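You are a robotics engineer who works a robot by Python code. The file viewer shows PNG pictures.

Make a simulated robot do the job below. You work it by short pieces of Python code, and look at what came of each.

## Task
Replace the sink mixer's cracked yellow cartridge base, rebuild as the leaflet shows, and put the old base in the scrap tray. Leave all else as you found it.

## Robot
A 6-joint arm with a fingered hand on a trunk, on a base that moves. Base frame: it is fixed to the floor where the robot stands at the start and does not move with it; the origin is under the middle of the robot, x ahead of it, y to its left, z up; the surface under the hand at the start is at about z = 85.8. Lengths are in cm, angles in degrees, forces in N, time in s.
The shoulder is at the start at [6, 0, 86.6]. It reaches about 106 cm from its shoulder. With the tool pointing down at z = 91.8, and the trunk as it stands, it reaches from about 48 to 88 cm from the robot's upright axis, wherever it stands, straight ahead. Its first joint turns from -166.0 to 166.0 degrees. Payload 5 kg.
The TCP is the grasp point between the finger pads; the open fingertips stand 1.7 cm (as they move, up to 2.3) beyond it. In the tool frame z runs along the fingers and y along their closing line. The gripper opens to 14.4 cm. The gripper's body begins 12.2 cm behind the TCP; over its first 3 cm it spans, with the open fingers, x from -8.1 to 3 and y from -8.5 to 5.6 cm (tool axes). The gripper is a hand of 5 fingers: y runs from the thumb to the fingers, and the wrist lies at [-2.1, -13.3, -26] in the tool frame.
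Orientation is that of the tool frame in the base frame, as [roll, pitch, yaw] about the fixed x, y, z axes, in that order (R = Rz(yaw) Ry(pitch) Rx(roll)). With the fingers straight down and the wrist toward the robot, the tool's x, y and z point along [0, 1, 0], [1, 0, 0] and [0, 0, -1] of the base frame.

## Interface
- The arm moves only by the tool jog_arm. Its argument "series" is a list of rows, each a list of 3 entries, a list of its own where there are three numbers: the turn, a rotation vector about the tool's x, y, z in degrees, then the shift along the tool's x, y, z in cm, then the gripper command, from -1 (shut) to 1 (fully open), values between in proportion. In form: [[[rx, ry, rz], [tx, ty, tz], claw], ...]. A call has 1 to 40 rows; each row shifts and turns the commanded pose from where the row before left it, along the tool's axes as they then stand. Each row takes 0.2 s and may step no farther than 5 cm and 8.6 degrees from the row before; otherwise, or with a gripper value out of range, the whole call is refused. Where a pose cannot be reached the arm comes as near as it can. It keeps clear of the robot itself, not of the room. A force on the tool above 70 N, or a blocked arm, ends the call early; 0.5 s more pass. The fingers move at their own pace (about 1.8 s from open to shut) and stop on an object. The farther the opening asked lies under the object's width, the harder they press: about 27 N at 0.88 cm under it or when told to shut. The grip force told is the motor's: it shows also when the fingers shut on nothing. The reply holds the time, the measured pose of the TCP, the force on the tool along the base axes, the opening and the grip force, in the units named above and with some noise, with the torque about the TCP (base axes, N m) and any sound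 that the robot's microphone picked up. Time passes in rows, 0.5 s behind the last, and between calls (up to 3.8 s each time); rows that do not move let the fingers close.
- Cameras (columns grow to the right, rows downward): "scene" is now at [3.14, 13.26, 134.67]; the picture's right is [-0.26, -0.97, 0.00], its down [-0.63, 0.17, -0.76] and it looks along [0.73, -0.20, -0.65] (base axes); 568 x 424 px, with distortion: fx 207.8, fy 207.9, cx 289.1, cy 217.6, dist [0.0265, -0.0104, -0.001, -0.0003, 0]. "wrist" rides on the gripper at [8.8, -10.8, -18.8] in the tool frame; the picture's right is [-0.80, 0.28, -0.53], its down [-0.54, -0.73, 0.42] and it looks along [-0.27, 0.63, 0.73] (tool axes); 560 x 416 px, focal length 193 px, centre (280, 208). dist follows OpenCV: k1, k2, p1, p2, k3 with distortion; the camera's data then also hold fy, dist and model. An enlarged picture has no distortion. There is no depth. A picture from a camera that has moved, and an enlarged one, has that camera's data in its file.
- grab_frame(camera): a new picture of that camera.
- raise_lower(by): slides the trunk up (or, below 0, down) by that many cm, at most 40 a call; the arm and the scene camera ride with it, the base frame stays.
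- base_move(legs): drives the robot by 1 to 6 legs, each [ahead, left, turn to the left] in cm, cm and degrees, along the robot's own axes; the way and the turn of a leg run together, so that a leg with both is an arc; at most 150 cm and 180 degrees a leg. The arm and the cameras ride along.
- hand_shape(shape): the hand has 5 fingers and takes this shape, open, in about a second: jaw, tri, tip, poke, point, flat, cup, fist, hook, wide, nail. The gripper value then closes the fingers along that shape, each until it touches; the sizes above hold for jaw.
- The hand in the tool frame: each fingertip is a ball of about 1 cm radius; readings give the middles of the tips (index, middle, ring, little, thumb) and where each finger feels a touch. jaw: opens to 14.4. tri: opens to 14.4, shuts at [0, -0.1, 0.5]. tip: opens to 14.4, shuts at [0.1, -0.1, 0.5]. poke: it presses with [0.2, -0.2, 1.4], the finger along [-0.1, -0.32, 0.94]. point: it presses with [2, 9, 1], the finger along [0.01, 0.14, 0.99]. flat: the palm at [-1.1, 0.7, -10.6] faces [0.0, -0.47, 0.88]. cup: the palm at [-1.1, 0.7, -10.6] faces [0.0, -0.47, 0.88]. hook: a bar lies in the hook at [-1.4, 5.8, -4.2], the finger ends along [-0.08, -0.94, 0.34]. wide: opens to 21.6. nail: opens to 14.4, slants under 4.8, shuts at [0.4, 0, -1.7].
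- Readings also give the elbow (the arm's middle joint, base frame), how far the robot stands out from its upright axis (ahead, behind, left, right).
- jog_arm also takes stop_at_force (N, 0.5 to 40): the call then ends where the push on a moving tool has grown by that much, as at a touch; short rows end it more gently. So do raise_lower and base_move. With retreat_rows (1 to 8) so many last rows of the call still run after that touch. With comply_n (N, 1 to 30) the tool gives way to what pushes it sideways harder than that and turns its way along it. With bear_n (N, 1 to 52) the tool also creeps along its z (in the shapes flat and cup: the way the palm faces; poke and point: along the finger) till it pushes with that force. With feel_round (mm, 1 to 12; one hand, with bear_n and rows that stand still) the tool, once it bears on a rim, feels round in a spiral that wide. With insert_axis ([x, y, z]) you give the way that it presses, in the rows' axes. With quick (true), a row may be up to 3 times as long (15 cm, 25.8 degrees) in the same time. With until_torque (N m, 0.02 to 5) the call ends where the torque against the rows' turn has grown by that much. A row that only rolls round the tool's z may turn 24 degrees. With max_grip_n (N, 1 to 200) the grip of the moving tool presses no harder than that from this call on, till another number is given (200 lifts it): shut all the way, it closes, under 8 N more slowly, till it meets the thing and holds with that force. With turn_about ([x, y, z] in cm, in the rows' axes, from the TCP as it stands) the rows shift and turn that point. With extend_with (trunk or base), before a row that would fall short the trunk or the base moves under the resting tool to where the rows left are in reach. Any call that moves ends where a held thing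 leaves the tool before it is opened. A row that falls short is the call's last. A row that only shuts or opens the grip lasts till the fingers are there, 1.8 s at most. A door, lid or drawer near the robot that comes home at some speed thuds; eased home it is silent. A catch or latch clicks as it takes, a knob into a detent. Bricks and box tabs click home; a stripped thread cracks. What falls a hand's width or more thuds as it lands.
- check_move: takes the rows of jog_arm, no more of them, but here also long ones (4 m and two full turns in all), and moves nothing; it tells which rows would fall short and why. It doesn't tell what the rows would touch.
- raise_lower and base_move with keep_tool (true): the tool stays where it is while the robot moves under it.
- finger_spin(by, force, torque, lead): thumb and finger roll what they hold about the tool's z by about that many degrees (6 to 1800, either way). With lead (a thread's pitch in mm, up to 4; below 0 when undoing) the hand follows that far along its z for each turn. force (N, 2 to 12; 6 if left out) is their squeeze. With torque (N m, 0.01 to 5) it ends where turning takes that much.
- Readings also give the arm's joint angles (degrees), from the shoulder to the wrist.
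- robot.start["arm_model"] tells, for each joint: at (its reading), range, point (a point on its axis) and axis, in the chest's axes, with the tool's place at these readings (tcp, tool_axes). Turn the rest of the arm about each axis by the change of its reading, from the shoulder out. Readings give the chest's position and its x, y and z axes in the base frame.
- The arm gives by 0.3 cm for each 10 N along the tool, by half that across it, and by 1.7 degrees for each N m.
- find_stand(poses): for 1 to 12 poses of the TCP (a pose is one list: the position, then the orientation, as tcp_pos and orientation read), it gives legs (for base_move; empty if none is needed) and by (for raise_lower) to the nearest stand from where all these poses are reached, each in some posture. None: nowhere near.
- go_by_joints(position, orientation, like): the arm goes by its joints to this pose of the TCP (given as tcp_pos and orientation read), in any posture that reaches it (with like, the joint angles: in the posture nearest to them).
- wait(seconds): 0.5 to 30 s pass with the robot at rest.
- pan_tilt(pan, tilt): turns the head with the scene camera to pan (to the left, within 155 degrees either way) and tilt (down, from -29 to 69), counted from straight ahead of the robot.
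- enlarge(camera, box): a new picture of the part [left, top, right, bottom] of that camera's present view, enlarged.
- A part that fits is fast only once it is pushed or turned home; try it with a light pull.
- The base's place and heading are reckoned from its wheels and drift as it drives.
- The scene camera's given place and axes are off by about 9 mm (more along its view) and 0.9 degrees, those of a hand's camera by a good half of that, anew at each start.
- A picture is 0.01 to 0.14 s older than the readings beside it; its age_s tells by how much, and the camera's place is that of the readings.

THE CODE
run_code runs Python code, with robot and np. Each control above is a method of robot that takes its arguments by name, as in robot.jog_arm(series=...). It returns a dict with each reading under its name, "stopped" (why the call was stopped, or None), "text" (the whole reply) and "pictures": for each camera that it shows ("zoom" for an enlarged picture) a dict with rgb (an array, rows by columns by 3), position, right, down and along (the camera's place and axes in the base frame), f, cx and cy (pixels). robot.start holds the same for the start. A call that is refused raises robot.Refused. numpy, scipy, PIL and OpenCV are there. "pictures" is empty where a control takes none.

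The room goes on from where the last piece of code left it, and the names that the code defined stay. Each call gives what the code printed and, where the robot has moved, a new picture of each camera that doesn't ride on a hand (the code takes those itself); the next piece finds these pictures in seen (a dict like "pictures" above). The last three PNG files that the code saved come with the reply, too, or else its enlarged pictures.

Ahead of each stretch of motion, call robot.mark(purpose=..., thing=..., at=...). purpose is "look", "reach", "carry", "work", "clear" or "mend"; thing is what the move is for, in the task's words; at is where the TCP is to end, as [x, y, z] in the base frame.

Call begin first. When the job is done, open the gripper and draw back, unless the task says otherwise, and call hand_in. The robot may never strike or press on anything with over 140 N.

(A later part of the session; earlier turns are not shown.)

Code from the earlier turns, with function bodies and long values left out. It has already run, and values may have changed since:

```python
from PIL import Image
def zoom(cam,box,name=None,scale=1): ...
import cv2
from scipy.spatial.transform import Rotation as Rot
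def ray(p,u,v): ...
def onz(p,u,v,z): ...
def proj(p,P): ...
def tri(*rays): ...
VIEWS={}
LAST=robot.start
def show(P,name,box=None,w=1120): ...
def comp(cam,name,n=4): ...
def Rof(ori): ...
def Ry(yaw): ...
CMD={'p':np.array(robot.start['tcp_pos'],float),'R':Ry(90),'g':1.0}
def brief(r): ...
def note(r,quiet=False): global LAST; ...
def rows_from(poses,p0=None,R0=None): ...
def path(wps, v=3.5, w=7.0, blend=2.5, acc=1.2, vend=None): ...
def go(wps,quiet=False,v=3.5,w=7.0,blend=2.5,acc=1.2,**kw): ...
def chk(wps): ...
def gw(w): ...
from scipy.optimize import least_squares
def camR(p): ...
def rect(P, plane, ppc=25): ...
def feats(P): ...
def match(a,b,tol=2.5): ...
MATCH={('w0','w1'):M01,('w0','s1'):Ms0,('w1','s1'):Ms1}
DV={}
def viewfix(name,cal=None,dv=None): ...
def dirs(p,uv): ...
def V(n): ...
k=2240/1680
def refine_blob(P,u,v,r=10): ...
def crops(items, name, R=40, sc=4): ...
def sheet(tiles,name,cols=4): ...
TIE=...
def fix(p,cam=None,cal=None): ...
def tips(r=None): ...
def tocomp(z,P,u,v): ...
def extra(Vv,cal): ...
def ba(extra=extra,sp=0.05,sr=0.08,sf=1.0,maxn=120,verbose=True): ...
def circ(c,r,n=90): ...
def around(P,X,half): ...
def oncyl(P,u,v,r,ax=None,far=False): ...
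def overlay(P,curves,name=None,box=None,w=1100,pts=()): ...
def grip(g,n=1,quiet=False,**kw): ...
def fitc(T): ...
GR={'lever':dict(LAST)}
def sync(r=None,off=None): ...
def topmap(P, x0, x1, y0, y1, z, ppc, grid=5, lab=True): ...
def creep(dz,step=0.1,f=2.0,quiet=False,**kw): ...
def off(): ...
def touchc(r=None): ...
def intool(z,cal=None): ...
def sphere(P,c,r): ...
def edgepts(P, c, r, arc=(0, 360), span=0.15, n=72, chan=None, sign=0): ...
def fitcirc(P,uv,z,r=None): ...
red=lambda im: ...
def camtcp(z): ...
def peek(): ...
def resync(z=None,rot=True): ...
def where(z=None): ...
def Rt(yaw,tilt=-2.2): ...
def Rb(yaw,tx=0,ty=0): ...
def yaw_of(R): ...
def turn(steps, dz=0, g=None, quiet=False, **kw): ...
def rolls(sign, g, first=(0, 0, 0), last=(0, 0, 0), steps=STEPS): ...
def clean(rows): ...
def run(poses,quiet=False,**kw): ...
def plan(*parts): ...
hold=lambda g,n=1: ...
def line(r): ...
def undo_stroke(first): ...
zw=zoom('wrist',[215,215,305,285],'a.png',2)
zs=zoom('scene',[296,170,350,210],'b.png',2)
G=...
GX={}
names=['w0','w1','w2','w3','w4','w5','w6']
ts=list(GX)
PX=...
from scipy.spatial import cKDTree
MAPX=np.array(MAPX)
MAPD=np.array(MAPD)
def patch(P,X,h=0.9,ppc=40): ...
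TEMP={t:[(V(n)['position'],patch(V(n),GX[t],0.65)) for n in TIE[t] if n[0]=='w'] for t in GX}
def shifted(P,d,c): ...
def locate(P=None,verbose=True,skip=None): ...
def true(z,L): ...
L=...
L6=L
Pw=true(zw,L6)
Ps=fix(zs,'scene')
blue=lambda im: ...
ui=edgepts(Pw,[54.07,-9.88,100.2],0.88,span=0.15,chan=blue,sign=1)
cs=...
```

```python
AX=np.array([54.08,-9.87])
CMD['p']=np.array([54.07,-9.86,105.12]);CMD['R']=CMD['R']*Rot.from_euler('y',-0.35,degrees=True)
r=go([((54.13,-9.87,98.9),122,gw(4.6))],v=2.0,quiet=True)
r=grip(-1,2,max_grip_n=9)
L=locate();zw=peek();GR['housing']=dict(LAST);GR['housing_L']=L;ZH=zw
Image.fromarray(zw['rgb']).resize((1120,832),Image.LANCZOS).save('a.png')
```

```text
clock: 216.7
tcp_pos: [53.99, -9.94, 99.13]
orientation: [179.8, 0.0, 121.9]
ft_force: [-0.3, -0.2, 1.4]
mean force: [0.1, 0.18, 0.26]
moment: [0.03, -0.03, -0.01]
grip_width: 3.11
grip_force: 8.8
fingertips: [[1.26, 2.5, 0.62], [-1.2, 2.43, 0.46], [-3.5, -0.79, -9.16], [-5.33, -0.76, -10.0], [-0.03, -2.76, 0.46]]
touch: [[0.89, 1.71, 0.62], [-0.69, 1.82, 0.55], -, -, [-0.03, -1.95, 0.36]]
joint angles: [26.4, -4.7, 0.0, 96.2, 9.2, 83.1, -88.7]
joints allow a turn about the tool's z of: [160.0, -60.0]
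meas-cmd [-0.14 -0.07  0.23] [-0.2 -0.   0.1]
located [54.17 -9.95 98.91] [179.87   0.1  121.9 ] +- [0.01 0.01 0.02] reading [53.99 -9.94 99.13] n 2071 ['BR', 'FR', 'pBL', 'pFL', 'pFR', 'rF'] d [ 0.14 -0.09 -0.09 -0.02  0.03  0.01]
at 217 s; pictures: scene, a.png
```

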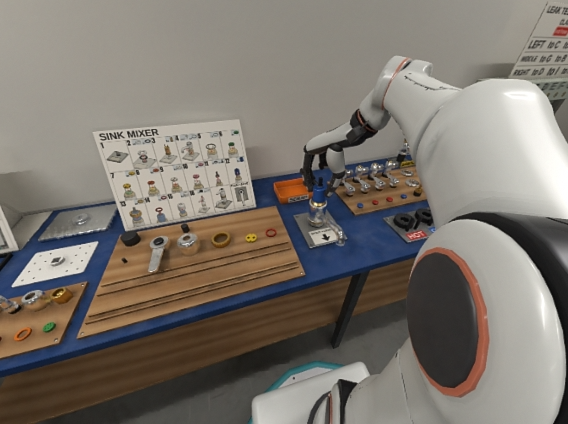

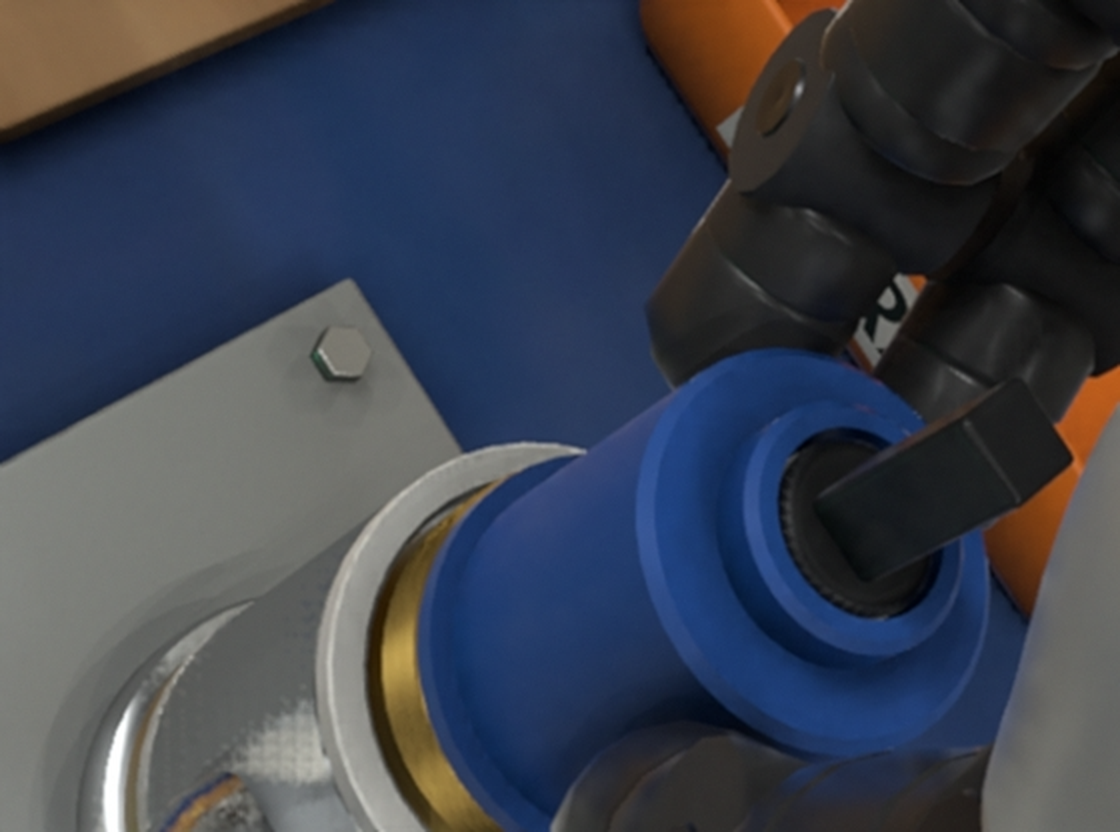

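```python
robot.mark(purpose='carry',thing='blue cartridge housing',at=[60.5,26,89.4])
p=CMD['p'].copy()
r=run([(p+[-0.04*min(1,z_),0.05*min(1,z_),z_],CMD['R'],-1) for z_ in(0.15,0.4,0.7,1.1,1.5,1.9,2.2)],stop_at_force=8)
za=zoom('scene',[298,172,346,208]);zw3=peek();where(zw3)
Image.fromarray(np.hstack([za['rgb'][:416],zw3['rgb']])).resize((1692,624),Image.LANCZOS).save('b.png')
```

```text
clock: 218.5
tcp_pos: [53.95, -9.63, 101.16]
orientation: [179.8, 0.1, 121.9]
ft_force: [1.8, -1.3, -1.0]
moment: [0.02, -0.02, 0.0]
grip_width: 3.11
grip_force: 9.7
fingertips: [[1.26, 2.5, 0.62], [-1.21, 2.43, 0.59], [-3.61, -0.76, -9.22], [-5.16, -0.63, -10.0], [-0.03, -2.76, 0.46]]
touch: [[0.94, 1.74, 0.59], [-0.75, 1.86, 0.66], -, -, [-0.1, -1.89, 0.36]]
joint angles: [26.2, -4.6, 0.0, 93.0, 7.4, 86.3, -88.0]
joints allow a turn about the tool's z of: [160.0, -60.0]
meas-cmd [-0.14  0.19  0.06] [-0.2 -0.1  0.1]
cam tcp [ 54.05  -9.79 101.14] [179.79   0.16 121.95]
at 219 s; pictures: scene, b.png
```

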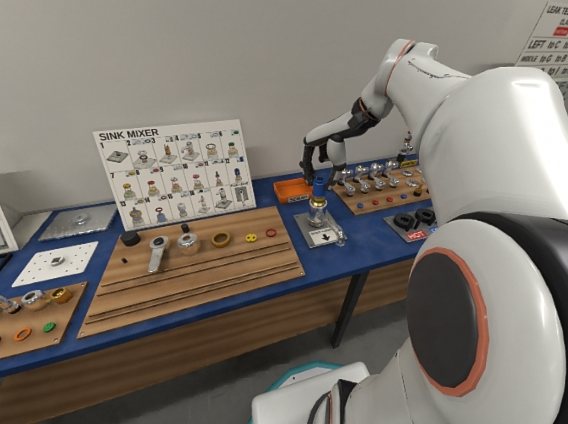

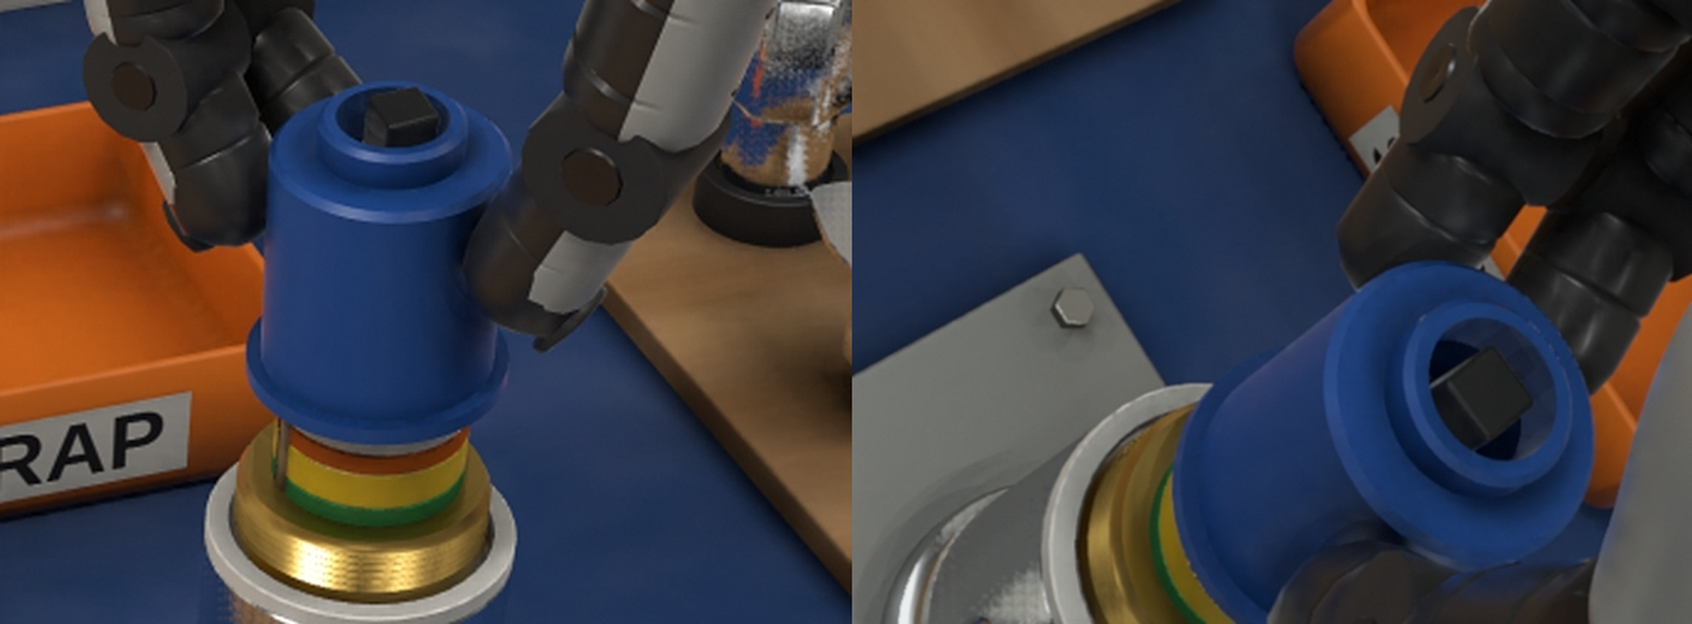

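```python
p=CMD['p'].copy()
r=run([(p+[0.04,-0.06,z_],CMD['R'],-1) for z_ in(0.25,0.6,1.0,1.5,2.1,2.9,3.8,4.7,5.5,6.1,6.4)],stop_at_force=6)
zs=zoom('scene',[296,160,350,210],'b.png',2);zw3=peek();where(zw3)
Image.fromarray(zw3['rgb']).resize((1120,832),Image.LANCZOS).save('a.png')
```

```text
clock: 221.8
tcp_pos: [54.15, -9.81, 107.46]
orientation: [179.9, 0.0, 121.9]
ft_force: [0.1, -0.3, -0.7]
moment: [-0.01, 0.0, 0.0]
grip_width: 3.11
grip_force: 9.3
fingertips: [[1.26, 2.5, 0.62], [-1.21, 2.43, 0.59], [-3.61, -0.76, -9.22], [-5.16, -0.63, -10.0], [-0.03, -2.76, 0.46]]
touch: [[0.92, 1.68, 0.6], [-0.74, 1.86, 0.64], -, -, [-0.08, -1.94, 0.35]]
joint angles: [26.3, -2.2, 0.0, 81.5, 2.1, 96.5, -87.2]
joints allow a turn about the tool's z of: [140.0, -50.0]
meas-cmd [ 0.02  0.07 -0.04] [-0.1 -0.   0.1]
cam tcp [ 54.13  -9.81 107.38] [179.91  -0.02 121.93]
at 222 s; pictures: scene, b.png, a.png
```

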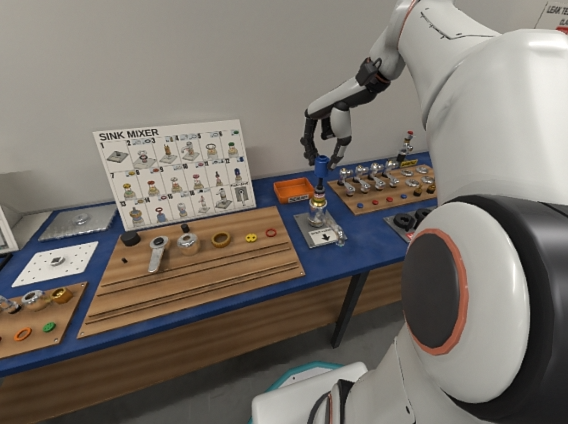

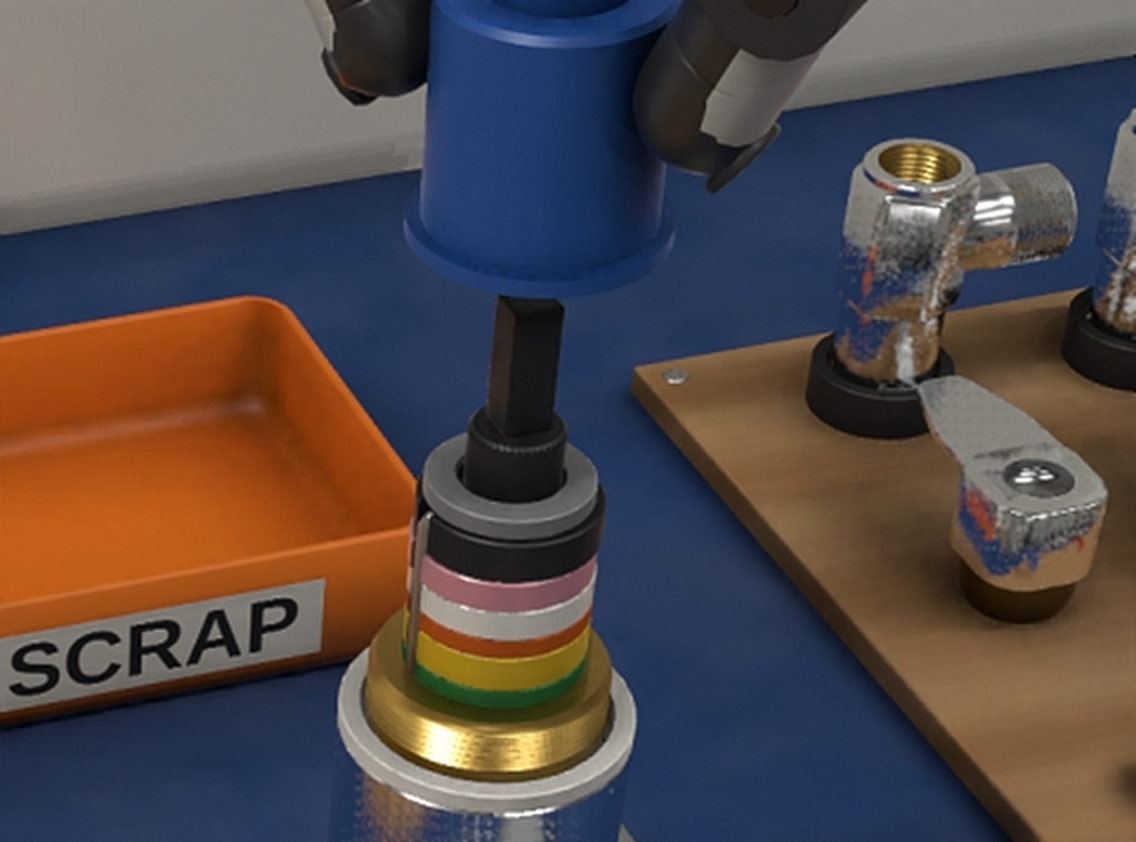

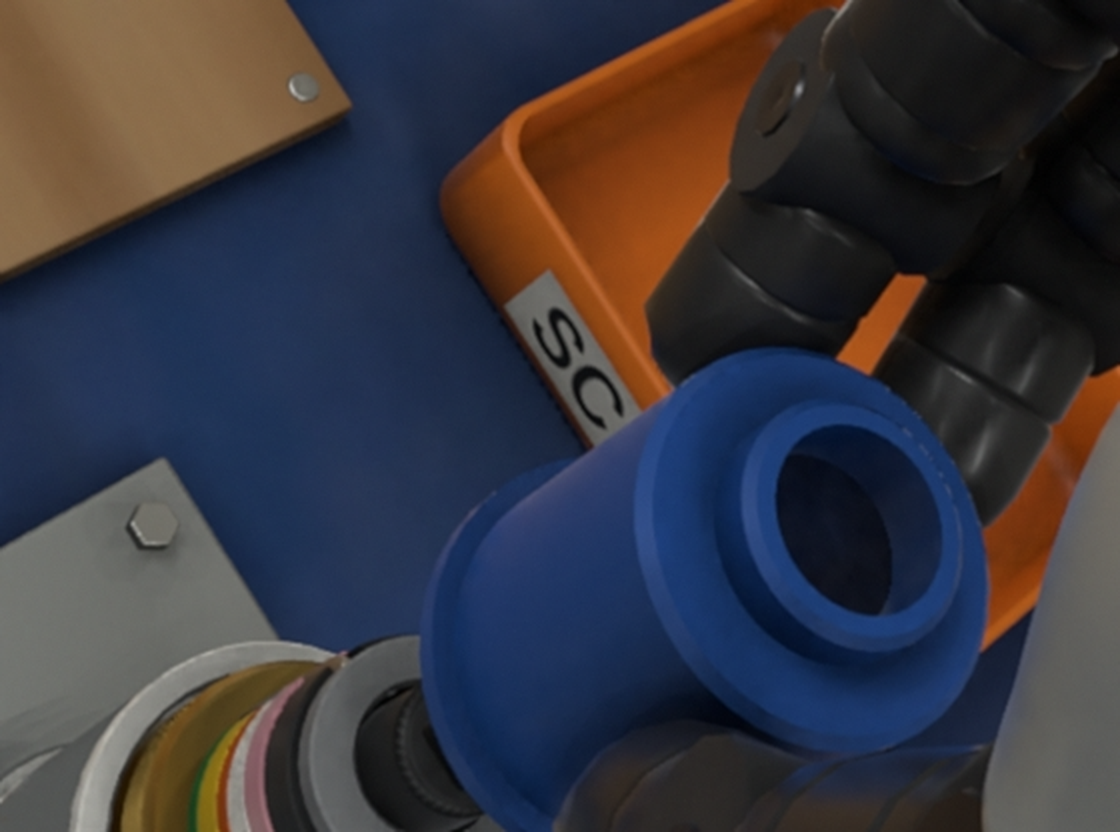

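```python
zstack=zoom('scene',[304,178,336,202],'b.png',2);ZHup=zw3
p=CMD['p'].copy()
r=go([((55,-1,107.6),122,None),((60.5,26,97),122,None),((60.5,26,89.9),122,None)],blend=5,quiet=True);line(r)
def creep(dz,step=0.1,f=2.0,quiet=True,**kw):
    n=int(np.ceil(abs(dz)/step-1e-6));p0=CMD['p'].copy();z0=LAST['tcp_pos'][2]
    poses=[(p0+[0,0,dz*(i+1)/n],CMD['R'],CMD['g']) for i in range(n)]
    r=run(poses,quiet,stop_at_force=f,**kw)
    if r['stopped']: CMD['p'][2]=p0[2]+r['tcp_pos'][2]-z0
    if quiet: line(r)
    return r
r=creep(-0.9,0.1,2.5)
L=locate();zw=peek();GR['housing_down']=dict(LAST);GR['housing_down_L']=L;ZHd=zw;print(CMD['p'])
Image.fromarray(zw['rgb']).resize((1120,832),Image.LANCZOS).save('a.png')
```

```text
226.2 [60.36, 26.15, 90.09] [179.9, 0.0, 121.9] F [-0.7, 0.8, 0.9] mean None M [-0.04, 0.01, 0.02] w 3.1 8.9 None None
STOPPED: stopped in row 9: the force on the tool changed by as much as was asked; the commanded pose now lies on the row's line, as far along as the tool got
228.7 [60.39, 26.17, 89.37] [179.9, 0.0, 121.9] F [-0.3, -0.2, 1.1] mean None M [-0.01, -0.03, -0.01] w 3.1 9.1 None stopped in row 9: the force on the tool changed by as much as was asked; the commanded pose now lies on the row's line, as far along as the tool got
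located [60.46 26.23 89.33] [179.95   0.07 121.9 ] +- [0.01 0.02 0.01] reading [60.39 26.17 89.37] n 980 ['BR'] d [ 0.15  0.15 -0.14  0.05  0.01  0.06]
[60.5  26.   89.18]
at 229 s; pictures: scene, b.png, a.png
```

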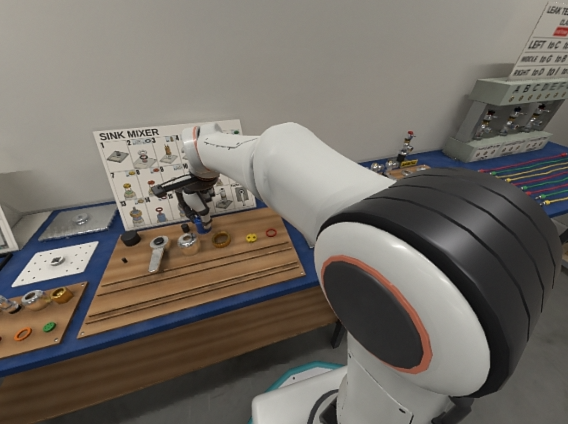

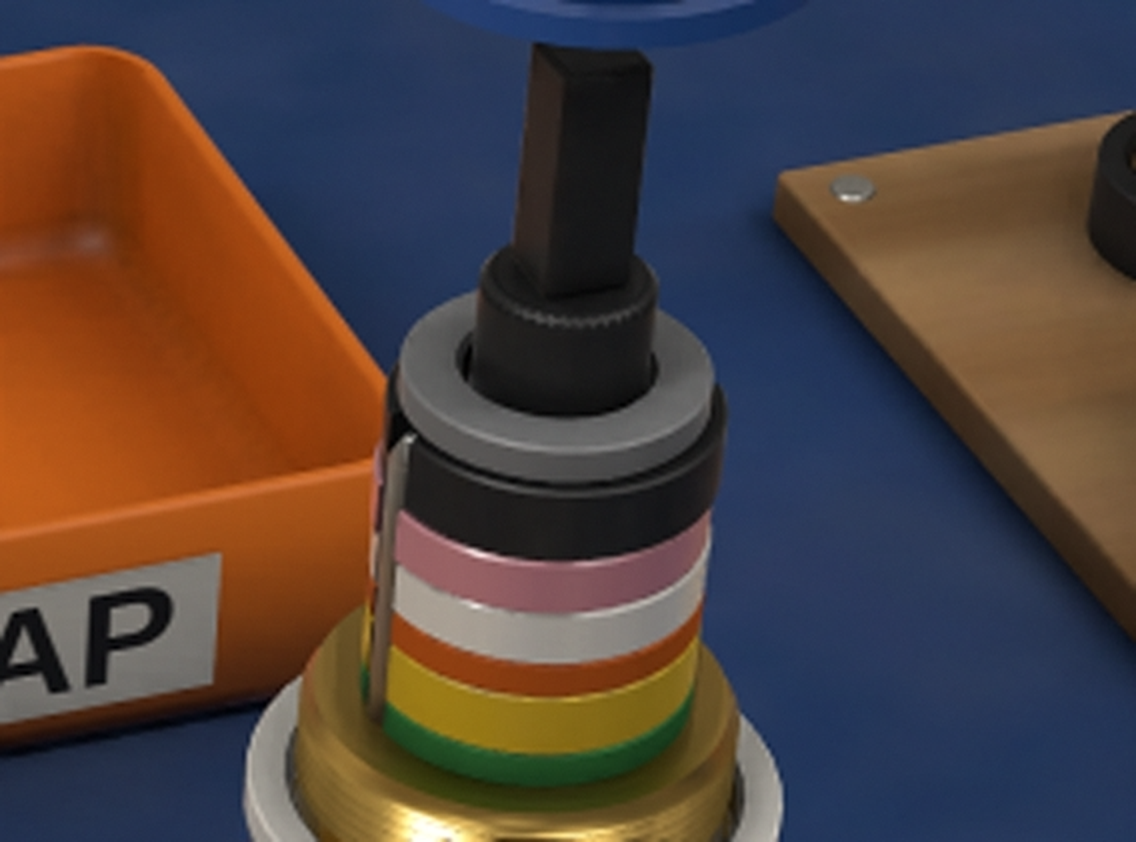

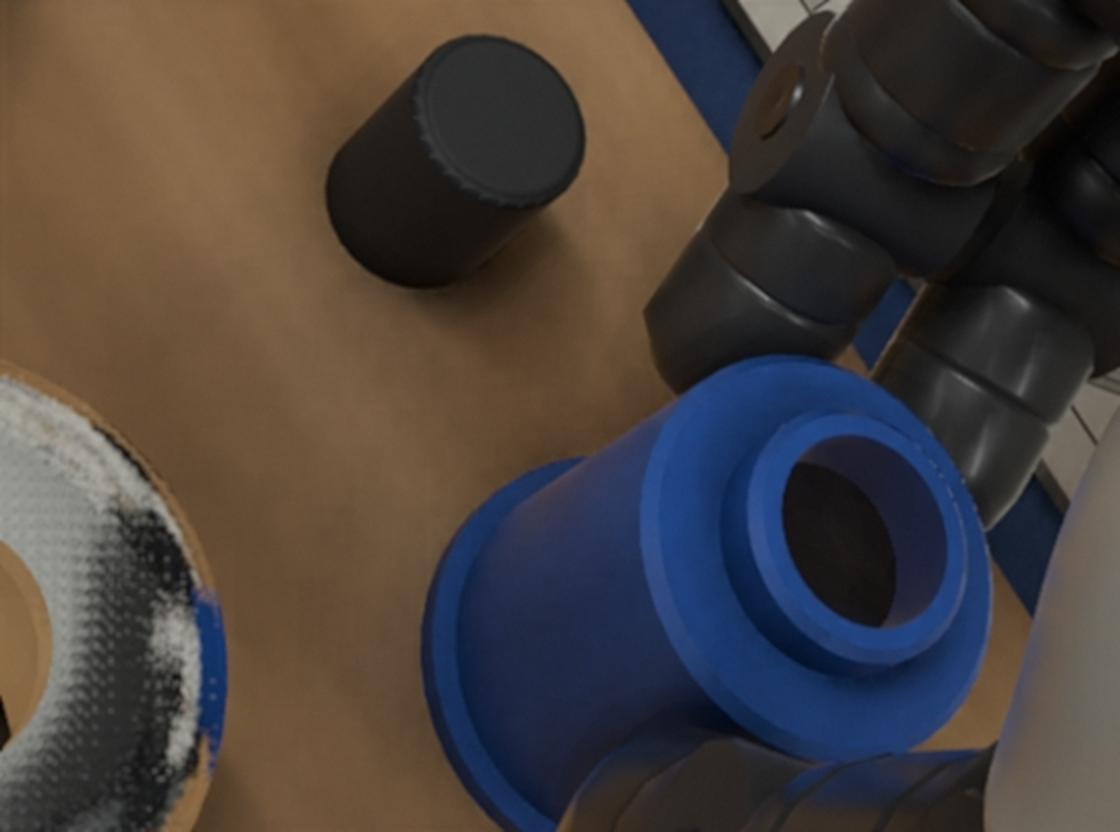

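```python
robot.mark(purpose='clear',thing='blue cartridge housing',at=[60.5,26,95])
r=grip(gw(4.7),1,quiet=True)
robot.mark(purpose='reach',thing='stem with its grey washer',at=[54.08,-9.87,102.3])
CMD['p']=CMD['p']+[0,0.1,0.12]
p=CMD['p'].copy()
r=go([(p+[0,0,6],122,gw(4.9)),((55,-1,106.5),Rt(97,-2.5),gw(8)),((*AX,106.0),Rt(92.5,-3),gw(10))],blend=5,quiet=True)
note(robot.hand_shape(shape='tip'));CMD['g']=1.0
L=locate();zw=zoom('wrist',[230,225,300,277],'a.png',2); zs=zoom('scene',[300,172,344,205],'b.png',2)
```

```text
clock: 235.3
tcp_pos: [54.06, -9.95, 106.04]
orientation: [176.7, -0.2, 92.7]
ft_force: [-0.1, -0.8, 0.9]
moment: [-0.01, 0.03, 0.01]
grip_width: 13.08
grip_force: 0.0
fingertips: [[0.22, 8.0, 0.38], [-1.31, -0.5, -6.48], [-3.58, -1.0, -7.96], [-5.09, -1.15, -8.82], [-0.03, -8.16, 0.3]]
joint angles: [21.1, -13.5, 0.0, 95.9, -2.3, 71.7, -47.0]
located [ 54.16 -10.01 105.96] [176.71  -0.19  92.63] +- [0.02 0.02 0.02] reading [ 54.06  -9.95 106.04] n 932 ['BR', 'FR', 'pBL', 'pFL', 'pFR'] d [ 0.1  -0.1  -0.04 -0.04  0.05 -0.06]
at 235 s; pictures: scene, a.png, b.png
```

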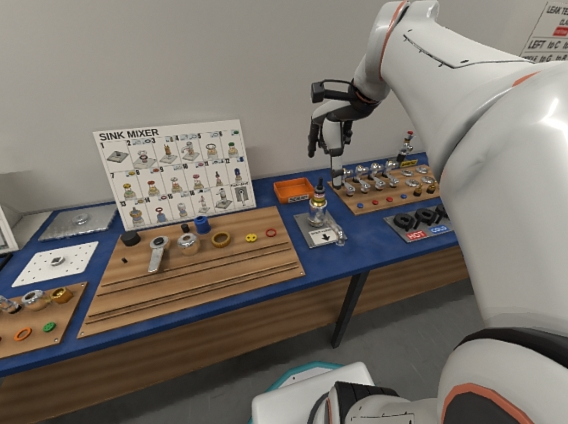

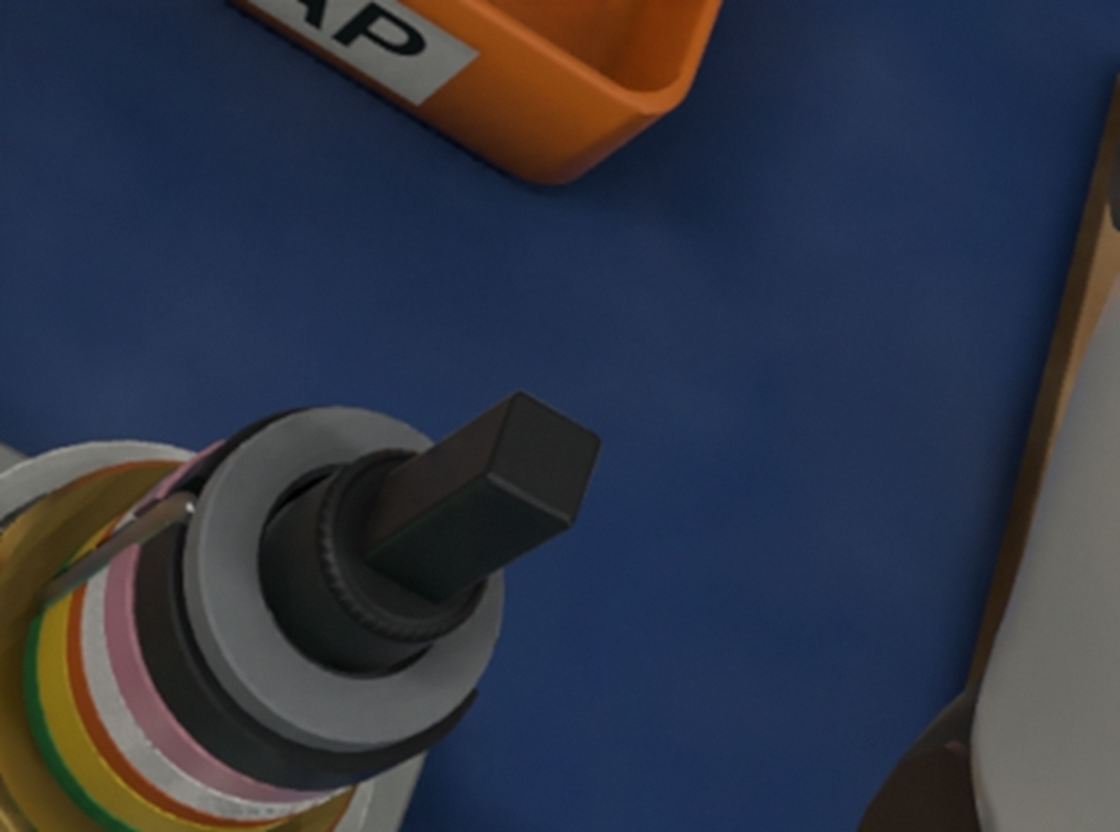

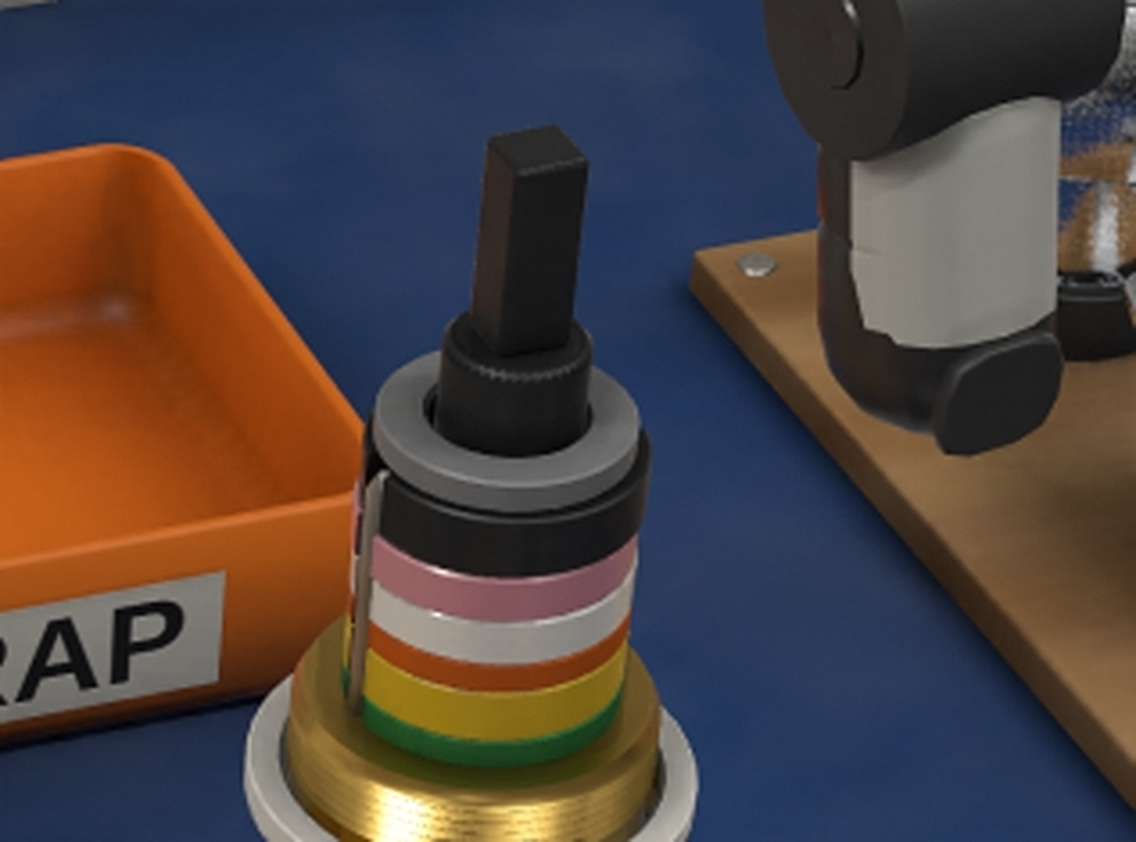

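```python
def locate_scene(verbose=True):
    P=comp('scene','tmps');Q=fix(P);c=Q['position'];kp,de=feats(P);uv=proj(Q,MAPX);tree=cKDTree(kp);XS=[];US=[];WS=[]
    for i,nb in enumerate(tree.query_ball_point(uv,6)):
        if not nb: continue
        d=np.linalg.norm(de[nb]-MAPD[i],axis=1);j=d.argmin()
        if d[j]<190: XS.append(MAPX[i]);US.append(kp[nb[j]]);WS.append(0.5)
    ns=len(XS)
    if ns>40: WS=[w_*np.sqrt(40/ns) for w_ in WS]
    used=[]
    for t,L_ in TEMP.items():
        im=patch(Q,GX[t],1.1);best=None
        for pos,tp in L_:
            cc=cv2.matchTemplate(im,tp,cv2.TM_CCOEFF_NORMED);_,mx,_,l=cv2.minMaxLoc(cc)
            if best is None or mx>best[0]: best=(mx,l,cc)
        mx,l,cc=best
        if mx<0.55 or min(l)<1 or max(l)>cc.shape[0]-2: continue
        du=(l[0]-(cc.shape[1]-1)/2)/40;dv=(l[1]-(cc.shape[0]-1)/2)/40
        XS.append(GX[t]);US.append(proj(Q,GX[t]+[-dv,-du,0])[0]);WS.append(2.0);used.append(t)
    XS,US,WS=np.array(XS),np.array(US),np.array(WS)
    def f(d):
        r_=((proj(shifted(Q,d,c),XS)-US)*WS[:,None]).ravel()
        return np.r_[np.sign(r_)*np.sqrt(np.log1p(r_**2/2)*2),d[:3]/0.08,d[3:]/0.05]
    s=least_squares(f,np.zeros(6),x_scale=0.1)
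    if verbose: print('scene located',s.x,ns,used)
    return dict(d=s.x,c=c)
def trues(z,Ls): return shifted(fix(z,'scene'),Ls['d'],Ls['c'])
Ls=locate_scene();Pw=true(zw,L);Ps=trues(zs,Ls)
cw=[(489,476),(519,390),(603,438),(571,528)]
X,e=tri(ray(Pw,*(np.mean(cw,0)/2)),ray(Ps,*(np.mean([(487,139),(556,124),(588,160),(517,176)],0)/2)));print('stem top',X,e)
C=np.array([onz(Pw,u/2,v/2,X[2]) for u,v in cw])
for i in range(4):
    d=C[(i+1)%4]-C[i];print(np.linalg.norm(d).round(2),np.degrees(np.arctan2(d[1],d[0])).round(1))
print('pin tip',tri(ray(Pw,190/2,505/2),ray(Ps,385/2,472/2)),'pin foot',tri(ray(Pw,50/2,598/2),ray(Ps,355/2,710/2)))
for n,v in dict(brass=767,green=742,yellow=692,orange=664,white=621,pink=577,flange=516).items(): print(n,oncyl(Ps,(497+(767-v)*0.07)/2,v/2,1.67))
cs=[circ([*AX,z_],1.67) for z_ in(95.4,95.77,96.44,96.8,97.4,98.0)]
overlay(Pw,cs,'a.png',w=1120);overlay(Ps,cs+[circ([*AX,95.35],2.15)],'b.png',w=1120)
```

```text
scene located [ 0.02  0.    0.02 -0.03 -0.   -0.  ] 1113 ['BR', 'FR', 'rF', 'rB', 'FL']
stem top [ 54.21  -9.9  102.61] [0.00871603735947714, 0.00871603735946889]
0.81 4.0
0.85 -86.4
0.86 -177.5
0.82 90.3
pin tip (array([54.12, -8.36, 98.71]), [0.015524256464330652, 0.015524256464319475]) pin foot (array([54.21, -8.32, 95.3 ]), [0.016432422155692714, 0.016432422155683676])
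brass [52.47 -9.41 95.49]
green [52.48 -9.4  95.84]
yellow [52.48 -9.38 96.56]
orange [52.49 -9.37 96.95]
white [52.49 -9.35 97.55]
pink [52.5  -9.33 98.15]
flange [52.51 -9.31 98.98]
at 235 s; pictures: a.png, b.png
```

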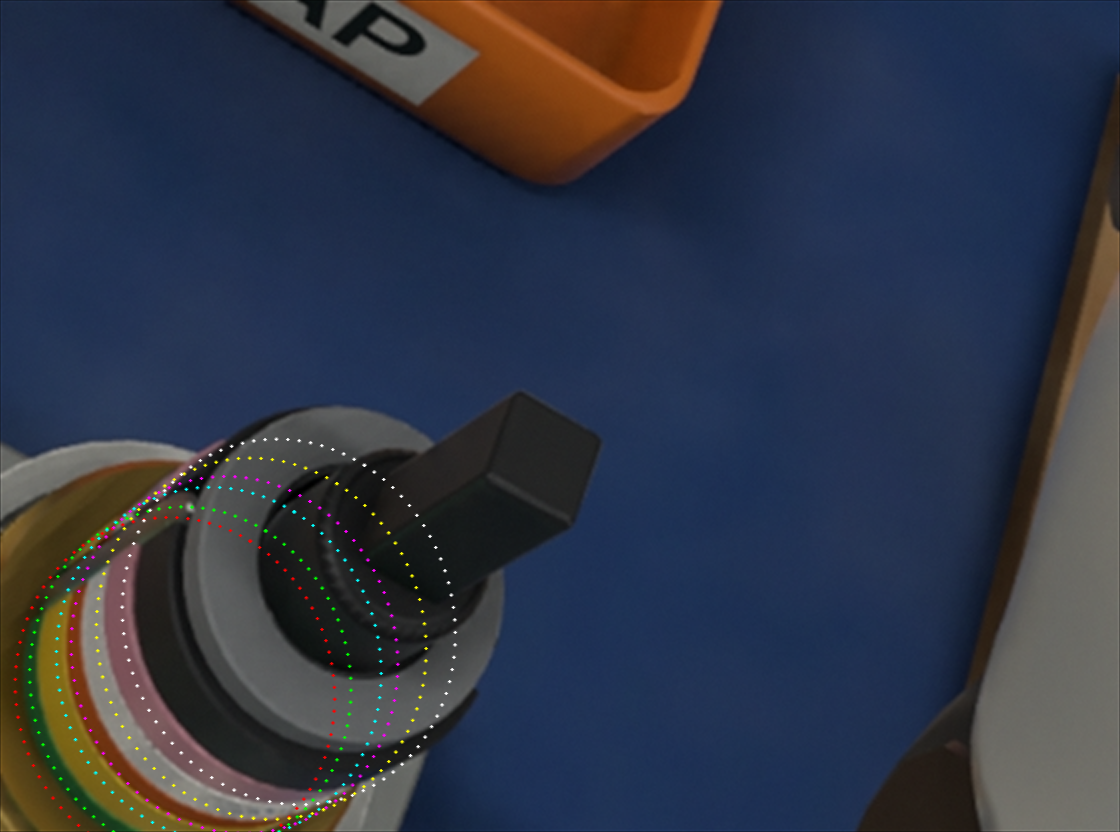

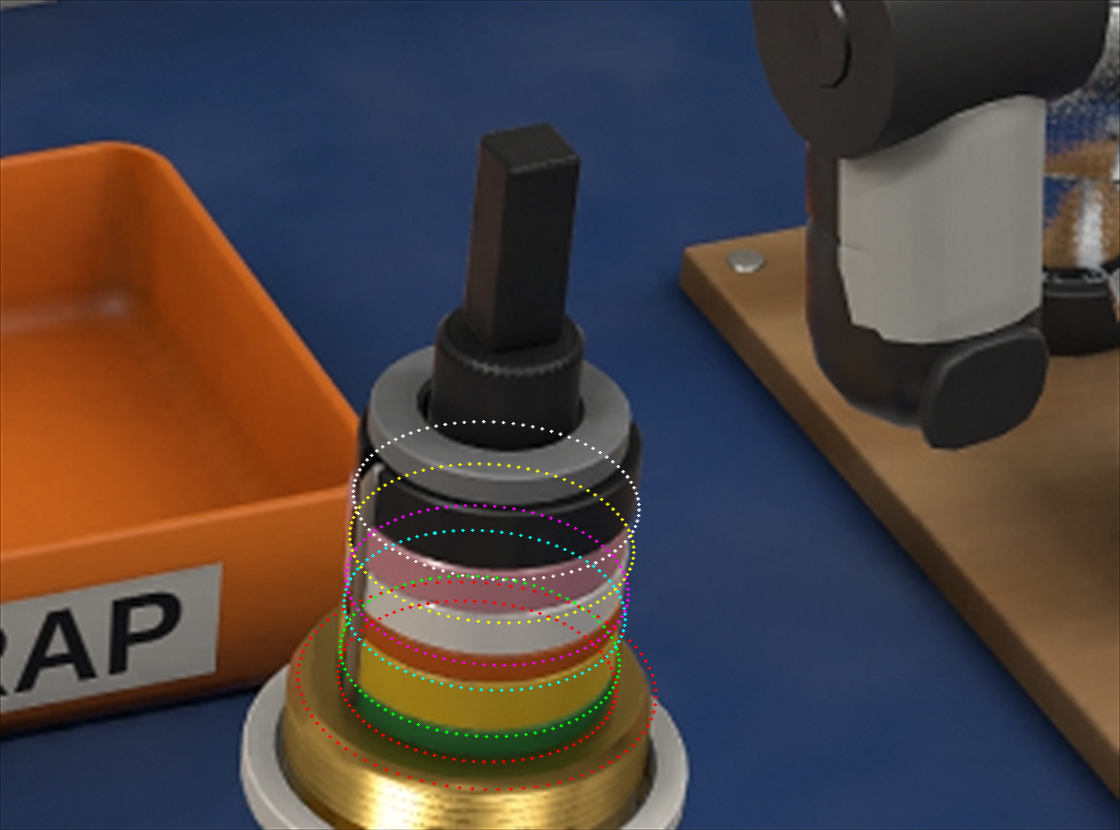

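```python
AX=np.array([54.17,-9.86])
def sync(L,w=1.0):
    d=L['p']-CMD['p'];CMD['p']=CMD['p']+w*d;print('sync',d)
sync(L,0.7)
RS=Rt(92.5,-3)
t=np.array([54.21,-9.9,101.7])-RS.apply([0.05,-0.1,0.48]);print(t)
robot.mark(purpose='reach',thing='stem with its grey washer',at=t.tolist())
ps=path([(t,RS,gw(2.2))],v=0.6,acc=0.4)
ps=[(p_,R_,max(gw(2.2),1-0.22*(i+1))) for i,(p_,R_,g_) in enumerate(ps)]
r=run(ps,quiet=True);L=locate();print(LAST['fingertips'],LAST['grip_width'])
zw=peek();Image.fromarray(zw['rgb']).resize((1120,832),Image.LANCZOS).save('a.png')
print('tips',L['p']+L['R'].apply(np.array(LAST['fingertips'])[[0,4]]))
```

```text
sync [ 0.08 -0.14 -0.04]
[ 54.29  -9.95 102.18]
located [ 54.31  -9.91 102.16] [176.76  -0.26  92.65] +- [0.02 0.01 0.02] reading [ 54.22 -10.02 102.16] n 740 ['BR', 'FR', 'pBL', 'pFL', 'pFR', 'rF'] d [ 0.06 -0.04  0.01  0.01  0.07 -0.07]
[[0.11, 2.27, 0.57], [-1.23, -0.46, -6.72], [-3.58, -1.0, -7.96], [-5.09, -1.15, -8.82], [-0.02, -2.64, 0.59]] 2.68
tips [[ 56.6   -9.69 101.72]
 [ 51.71 -10.05 101.42]]
at 237 s; pictures: scene, a.png
```

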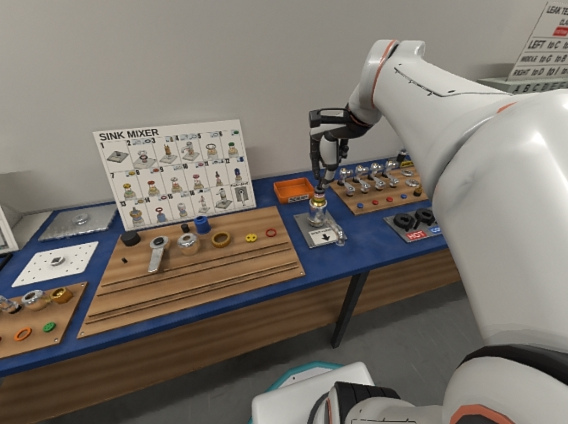

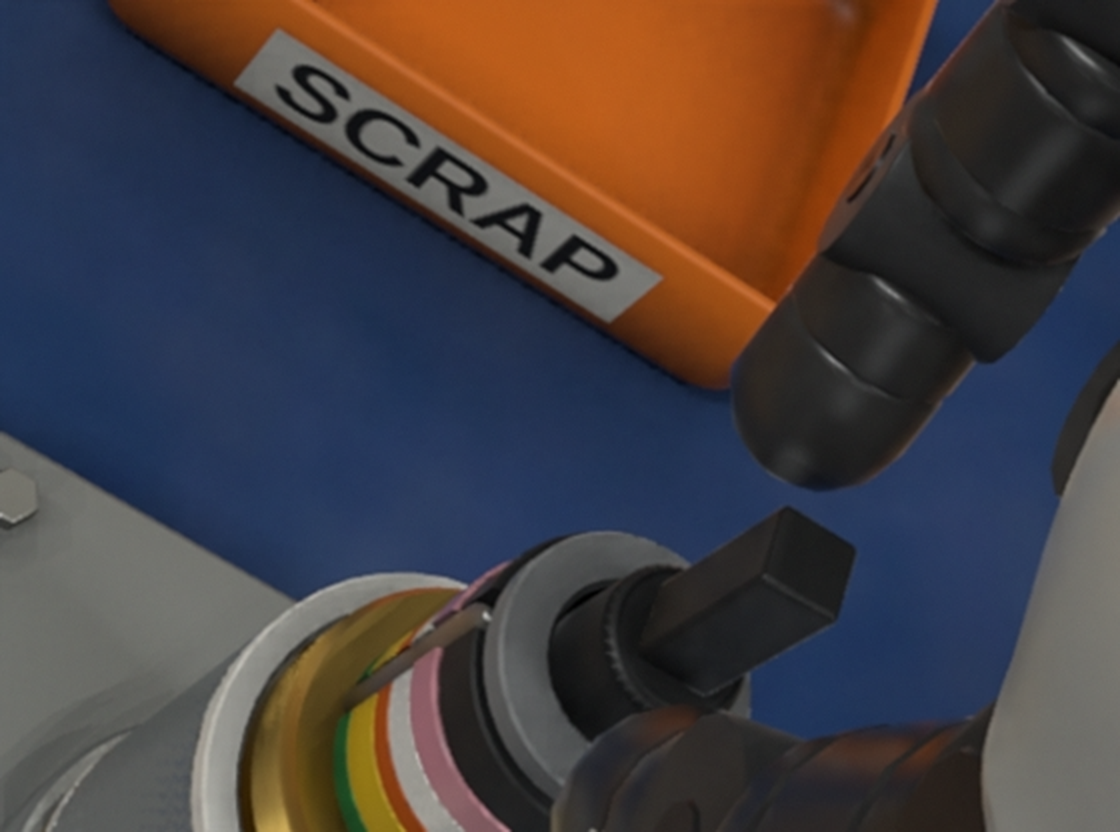

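```python
r=grip(-1,2,max_grip_n=10)
L=locate();ZS=peek();GR['stem']=dict(LAST);GR['stem_L']=L
zs0=zoom('scene',[300,172,344,205])
robot.mark(purpose='carry',thing='stem with its grey washer',at=[60,18.5,89.9])
p=CMD['p'].copy()
r=run([(p+[0,0,z_],CMD['R'],-1) for z_ in(0.12,0.35,0.7,1.1,1.6,2.1,2.5,2.7)],stop_at_force=6)
L=locate();ZSup=peek();zs=zoom('scene',[300,172,344,205]);GR['stem_up_L']=L
Image.fromarray(np.hstack([zs0['rgb'],zs['rgb']])).resize((1704,632),Image.LANCZOS).save('b.png')
Image.fromarray(np.hstack([ZS['rgb'],ZSup['rgb']])).resize((1680,624),Image.LANCZOS).save('a.png')
```

```text
clock: 239.4
tcp_pos: [54.23, -10.03, 102.18]
orientation: [176.7, -0.2, 92.6]
ft_force: [0.5, -0.7, -0.3]
mean force: [0.22, -0.07, 0.26]
moment: [0.04, -0.03, -0.02]
grip_width: 0.4
grip_force: 9.8
fingertips: [[0.22, 1.06, 0.63], [-1.16, -0.5, -7.95], [-3.48, -0.88, -8.93], [-5.03, -0.99, -9.72], [0.04, -1.45, 0.43]]
touch: [[0.18, 0.24, 0.65], -, -, -, [0.05, -0.7, 0.4]]
joint angles: [20.9, -14.4, 0.0, 102.0, 0.5, 65.6, -46.7]
joints allow a turn about the tool's z of: [130.0, -90.0]
meas-cmd [-0.06 -0.08 -0.  ] [-0.3   0.21 -0.09]
located [ 54.32  -9.93 102.17] [176.72  -0.23  92.63] +- [0.02 0.01 0.02] reading [ 54.23 -10.03 102.18] n 769 ['BR', 'FR', 'pBL', 'pFL', 'pFR', 'rF'] d [ 0.06 -0.04  0.    0.01  0.06 -0.07]
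clock: 241.5
tcp_pos: [54.04, -9.83, 105.02]
orientation: [176.7, -0.1, 92.7]
ft_force: [0.2, 0.9, -0.2]
moment: [-0.02, 0.04, -0.03]
grip_width: 0.41
grip_force: 9.8
fingertips: [[0.22, 1.06, 0.63], [-1.15, -0.33, -8.24], [-3.63, -0.59, -9.3], [-5.23, -0.73, -9.96], [0.04, -1.45, 0.43]]
touch: [[0.16, 0.13, 0.54], -, -, -, [-0.04, -0.72, 0.4]]
joint angles: [20.9, -13.9, 0.0, 97.8, -1.6, 69.9, -46.7]
joints allow a turn about the tool's z of: [120.0, -90.0]
meas-cmd [-0.25  0.12  0.14] [-0.3   0.11 -0.19]
located [ 54.21  -9.88 104.88] [176.69  -0.16  92.63] +- [0.02 0.01 0.02] reading [ 54.04  -9.83 105.02] n 901 ['BR', 'FR', 'pBL', 'pFL', 'pFR', 'rF'] d [ 0.23 -0.04  0.02  0.    0.04 -0.01]
at 241 s; pictures: scene, b.png, a.png
```

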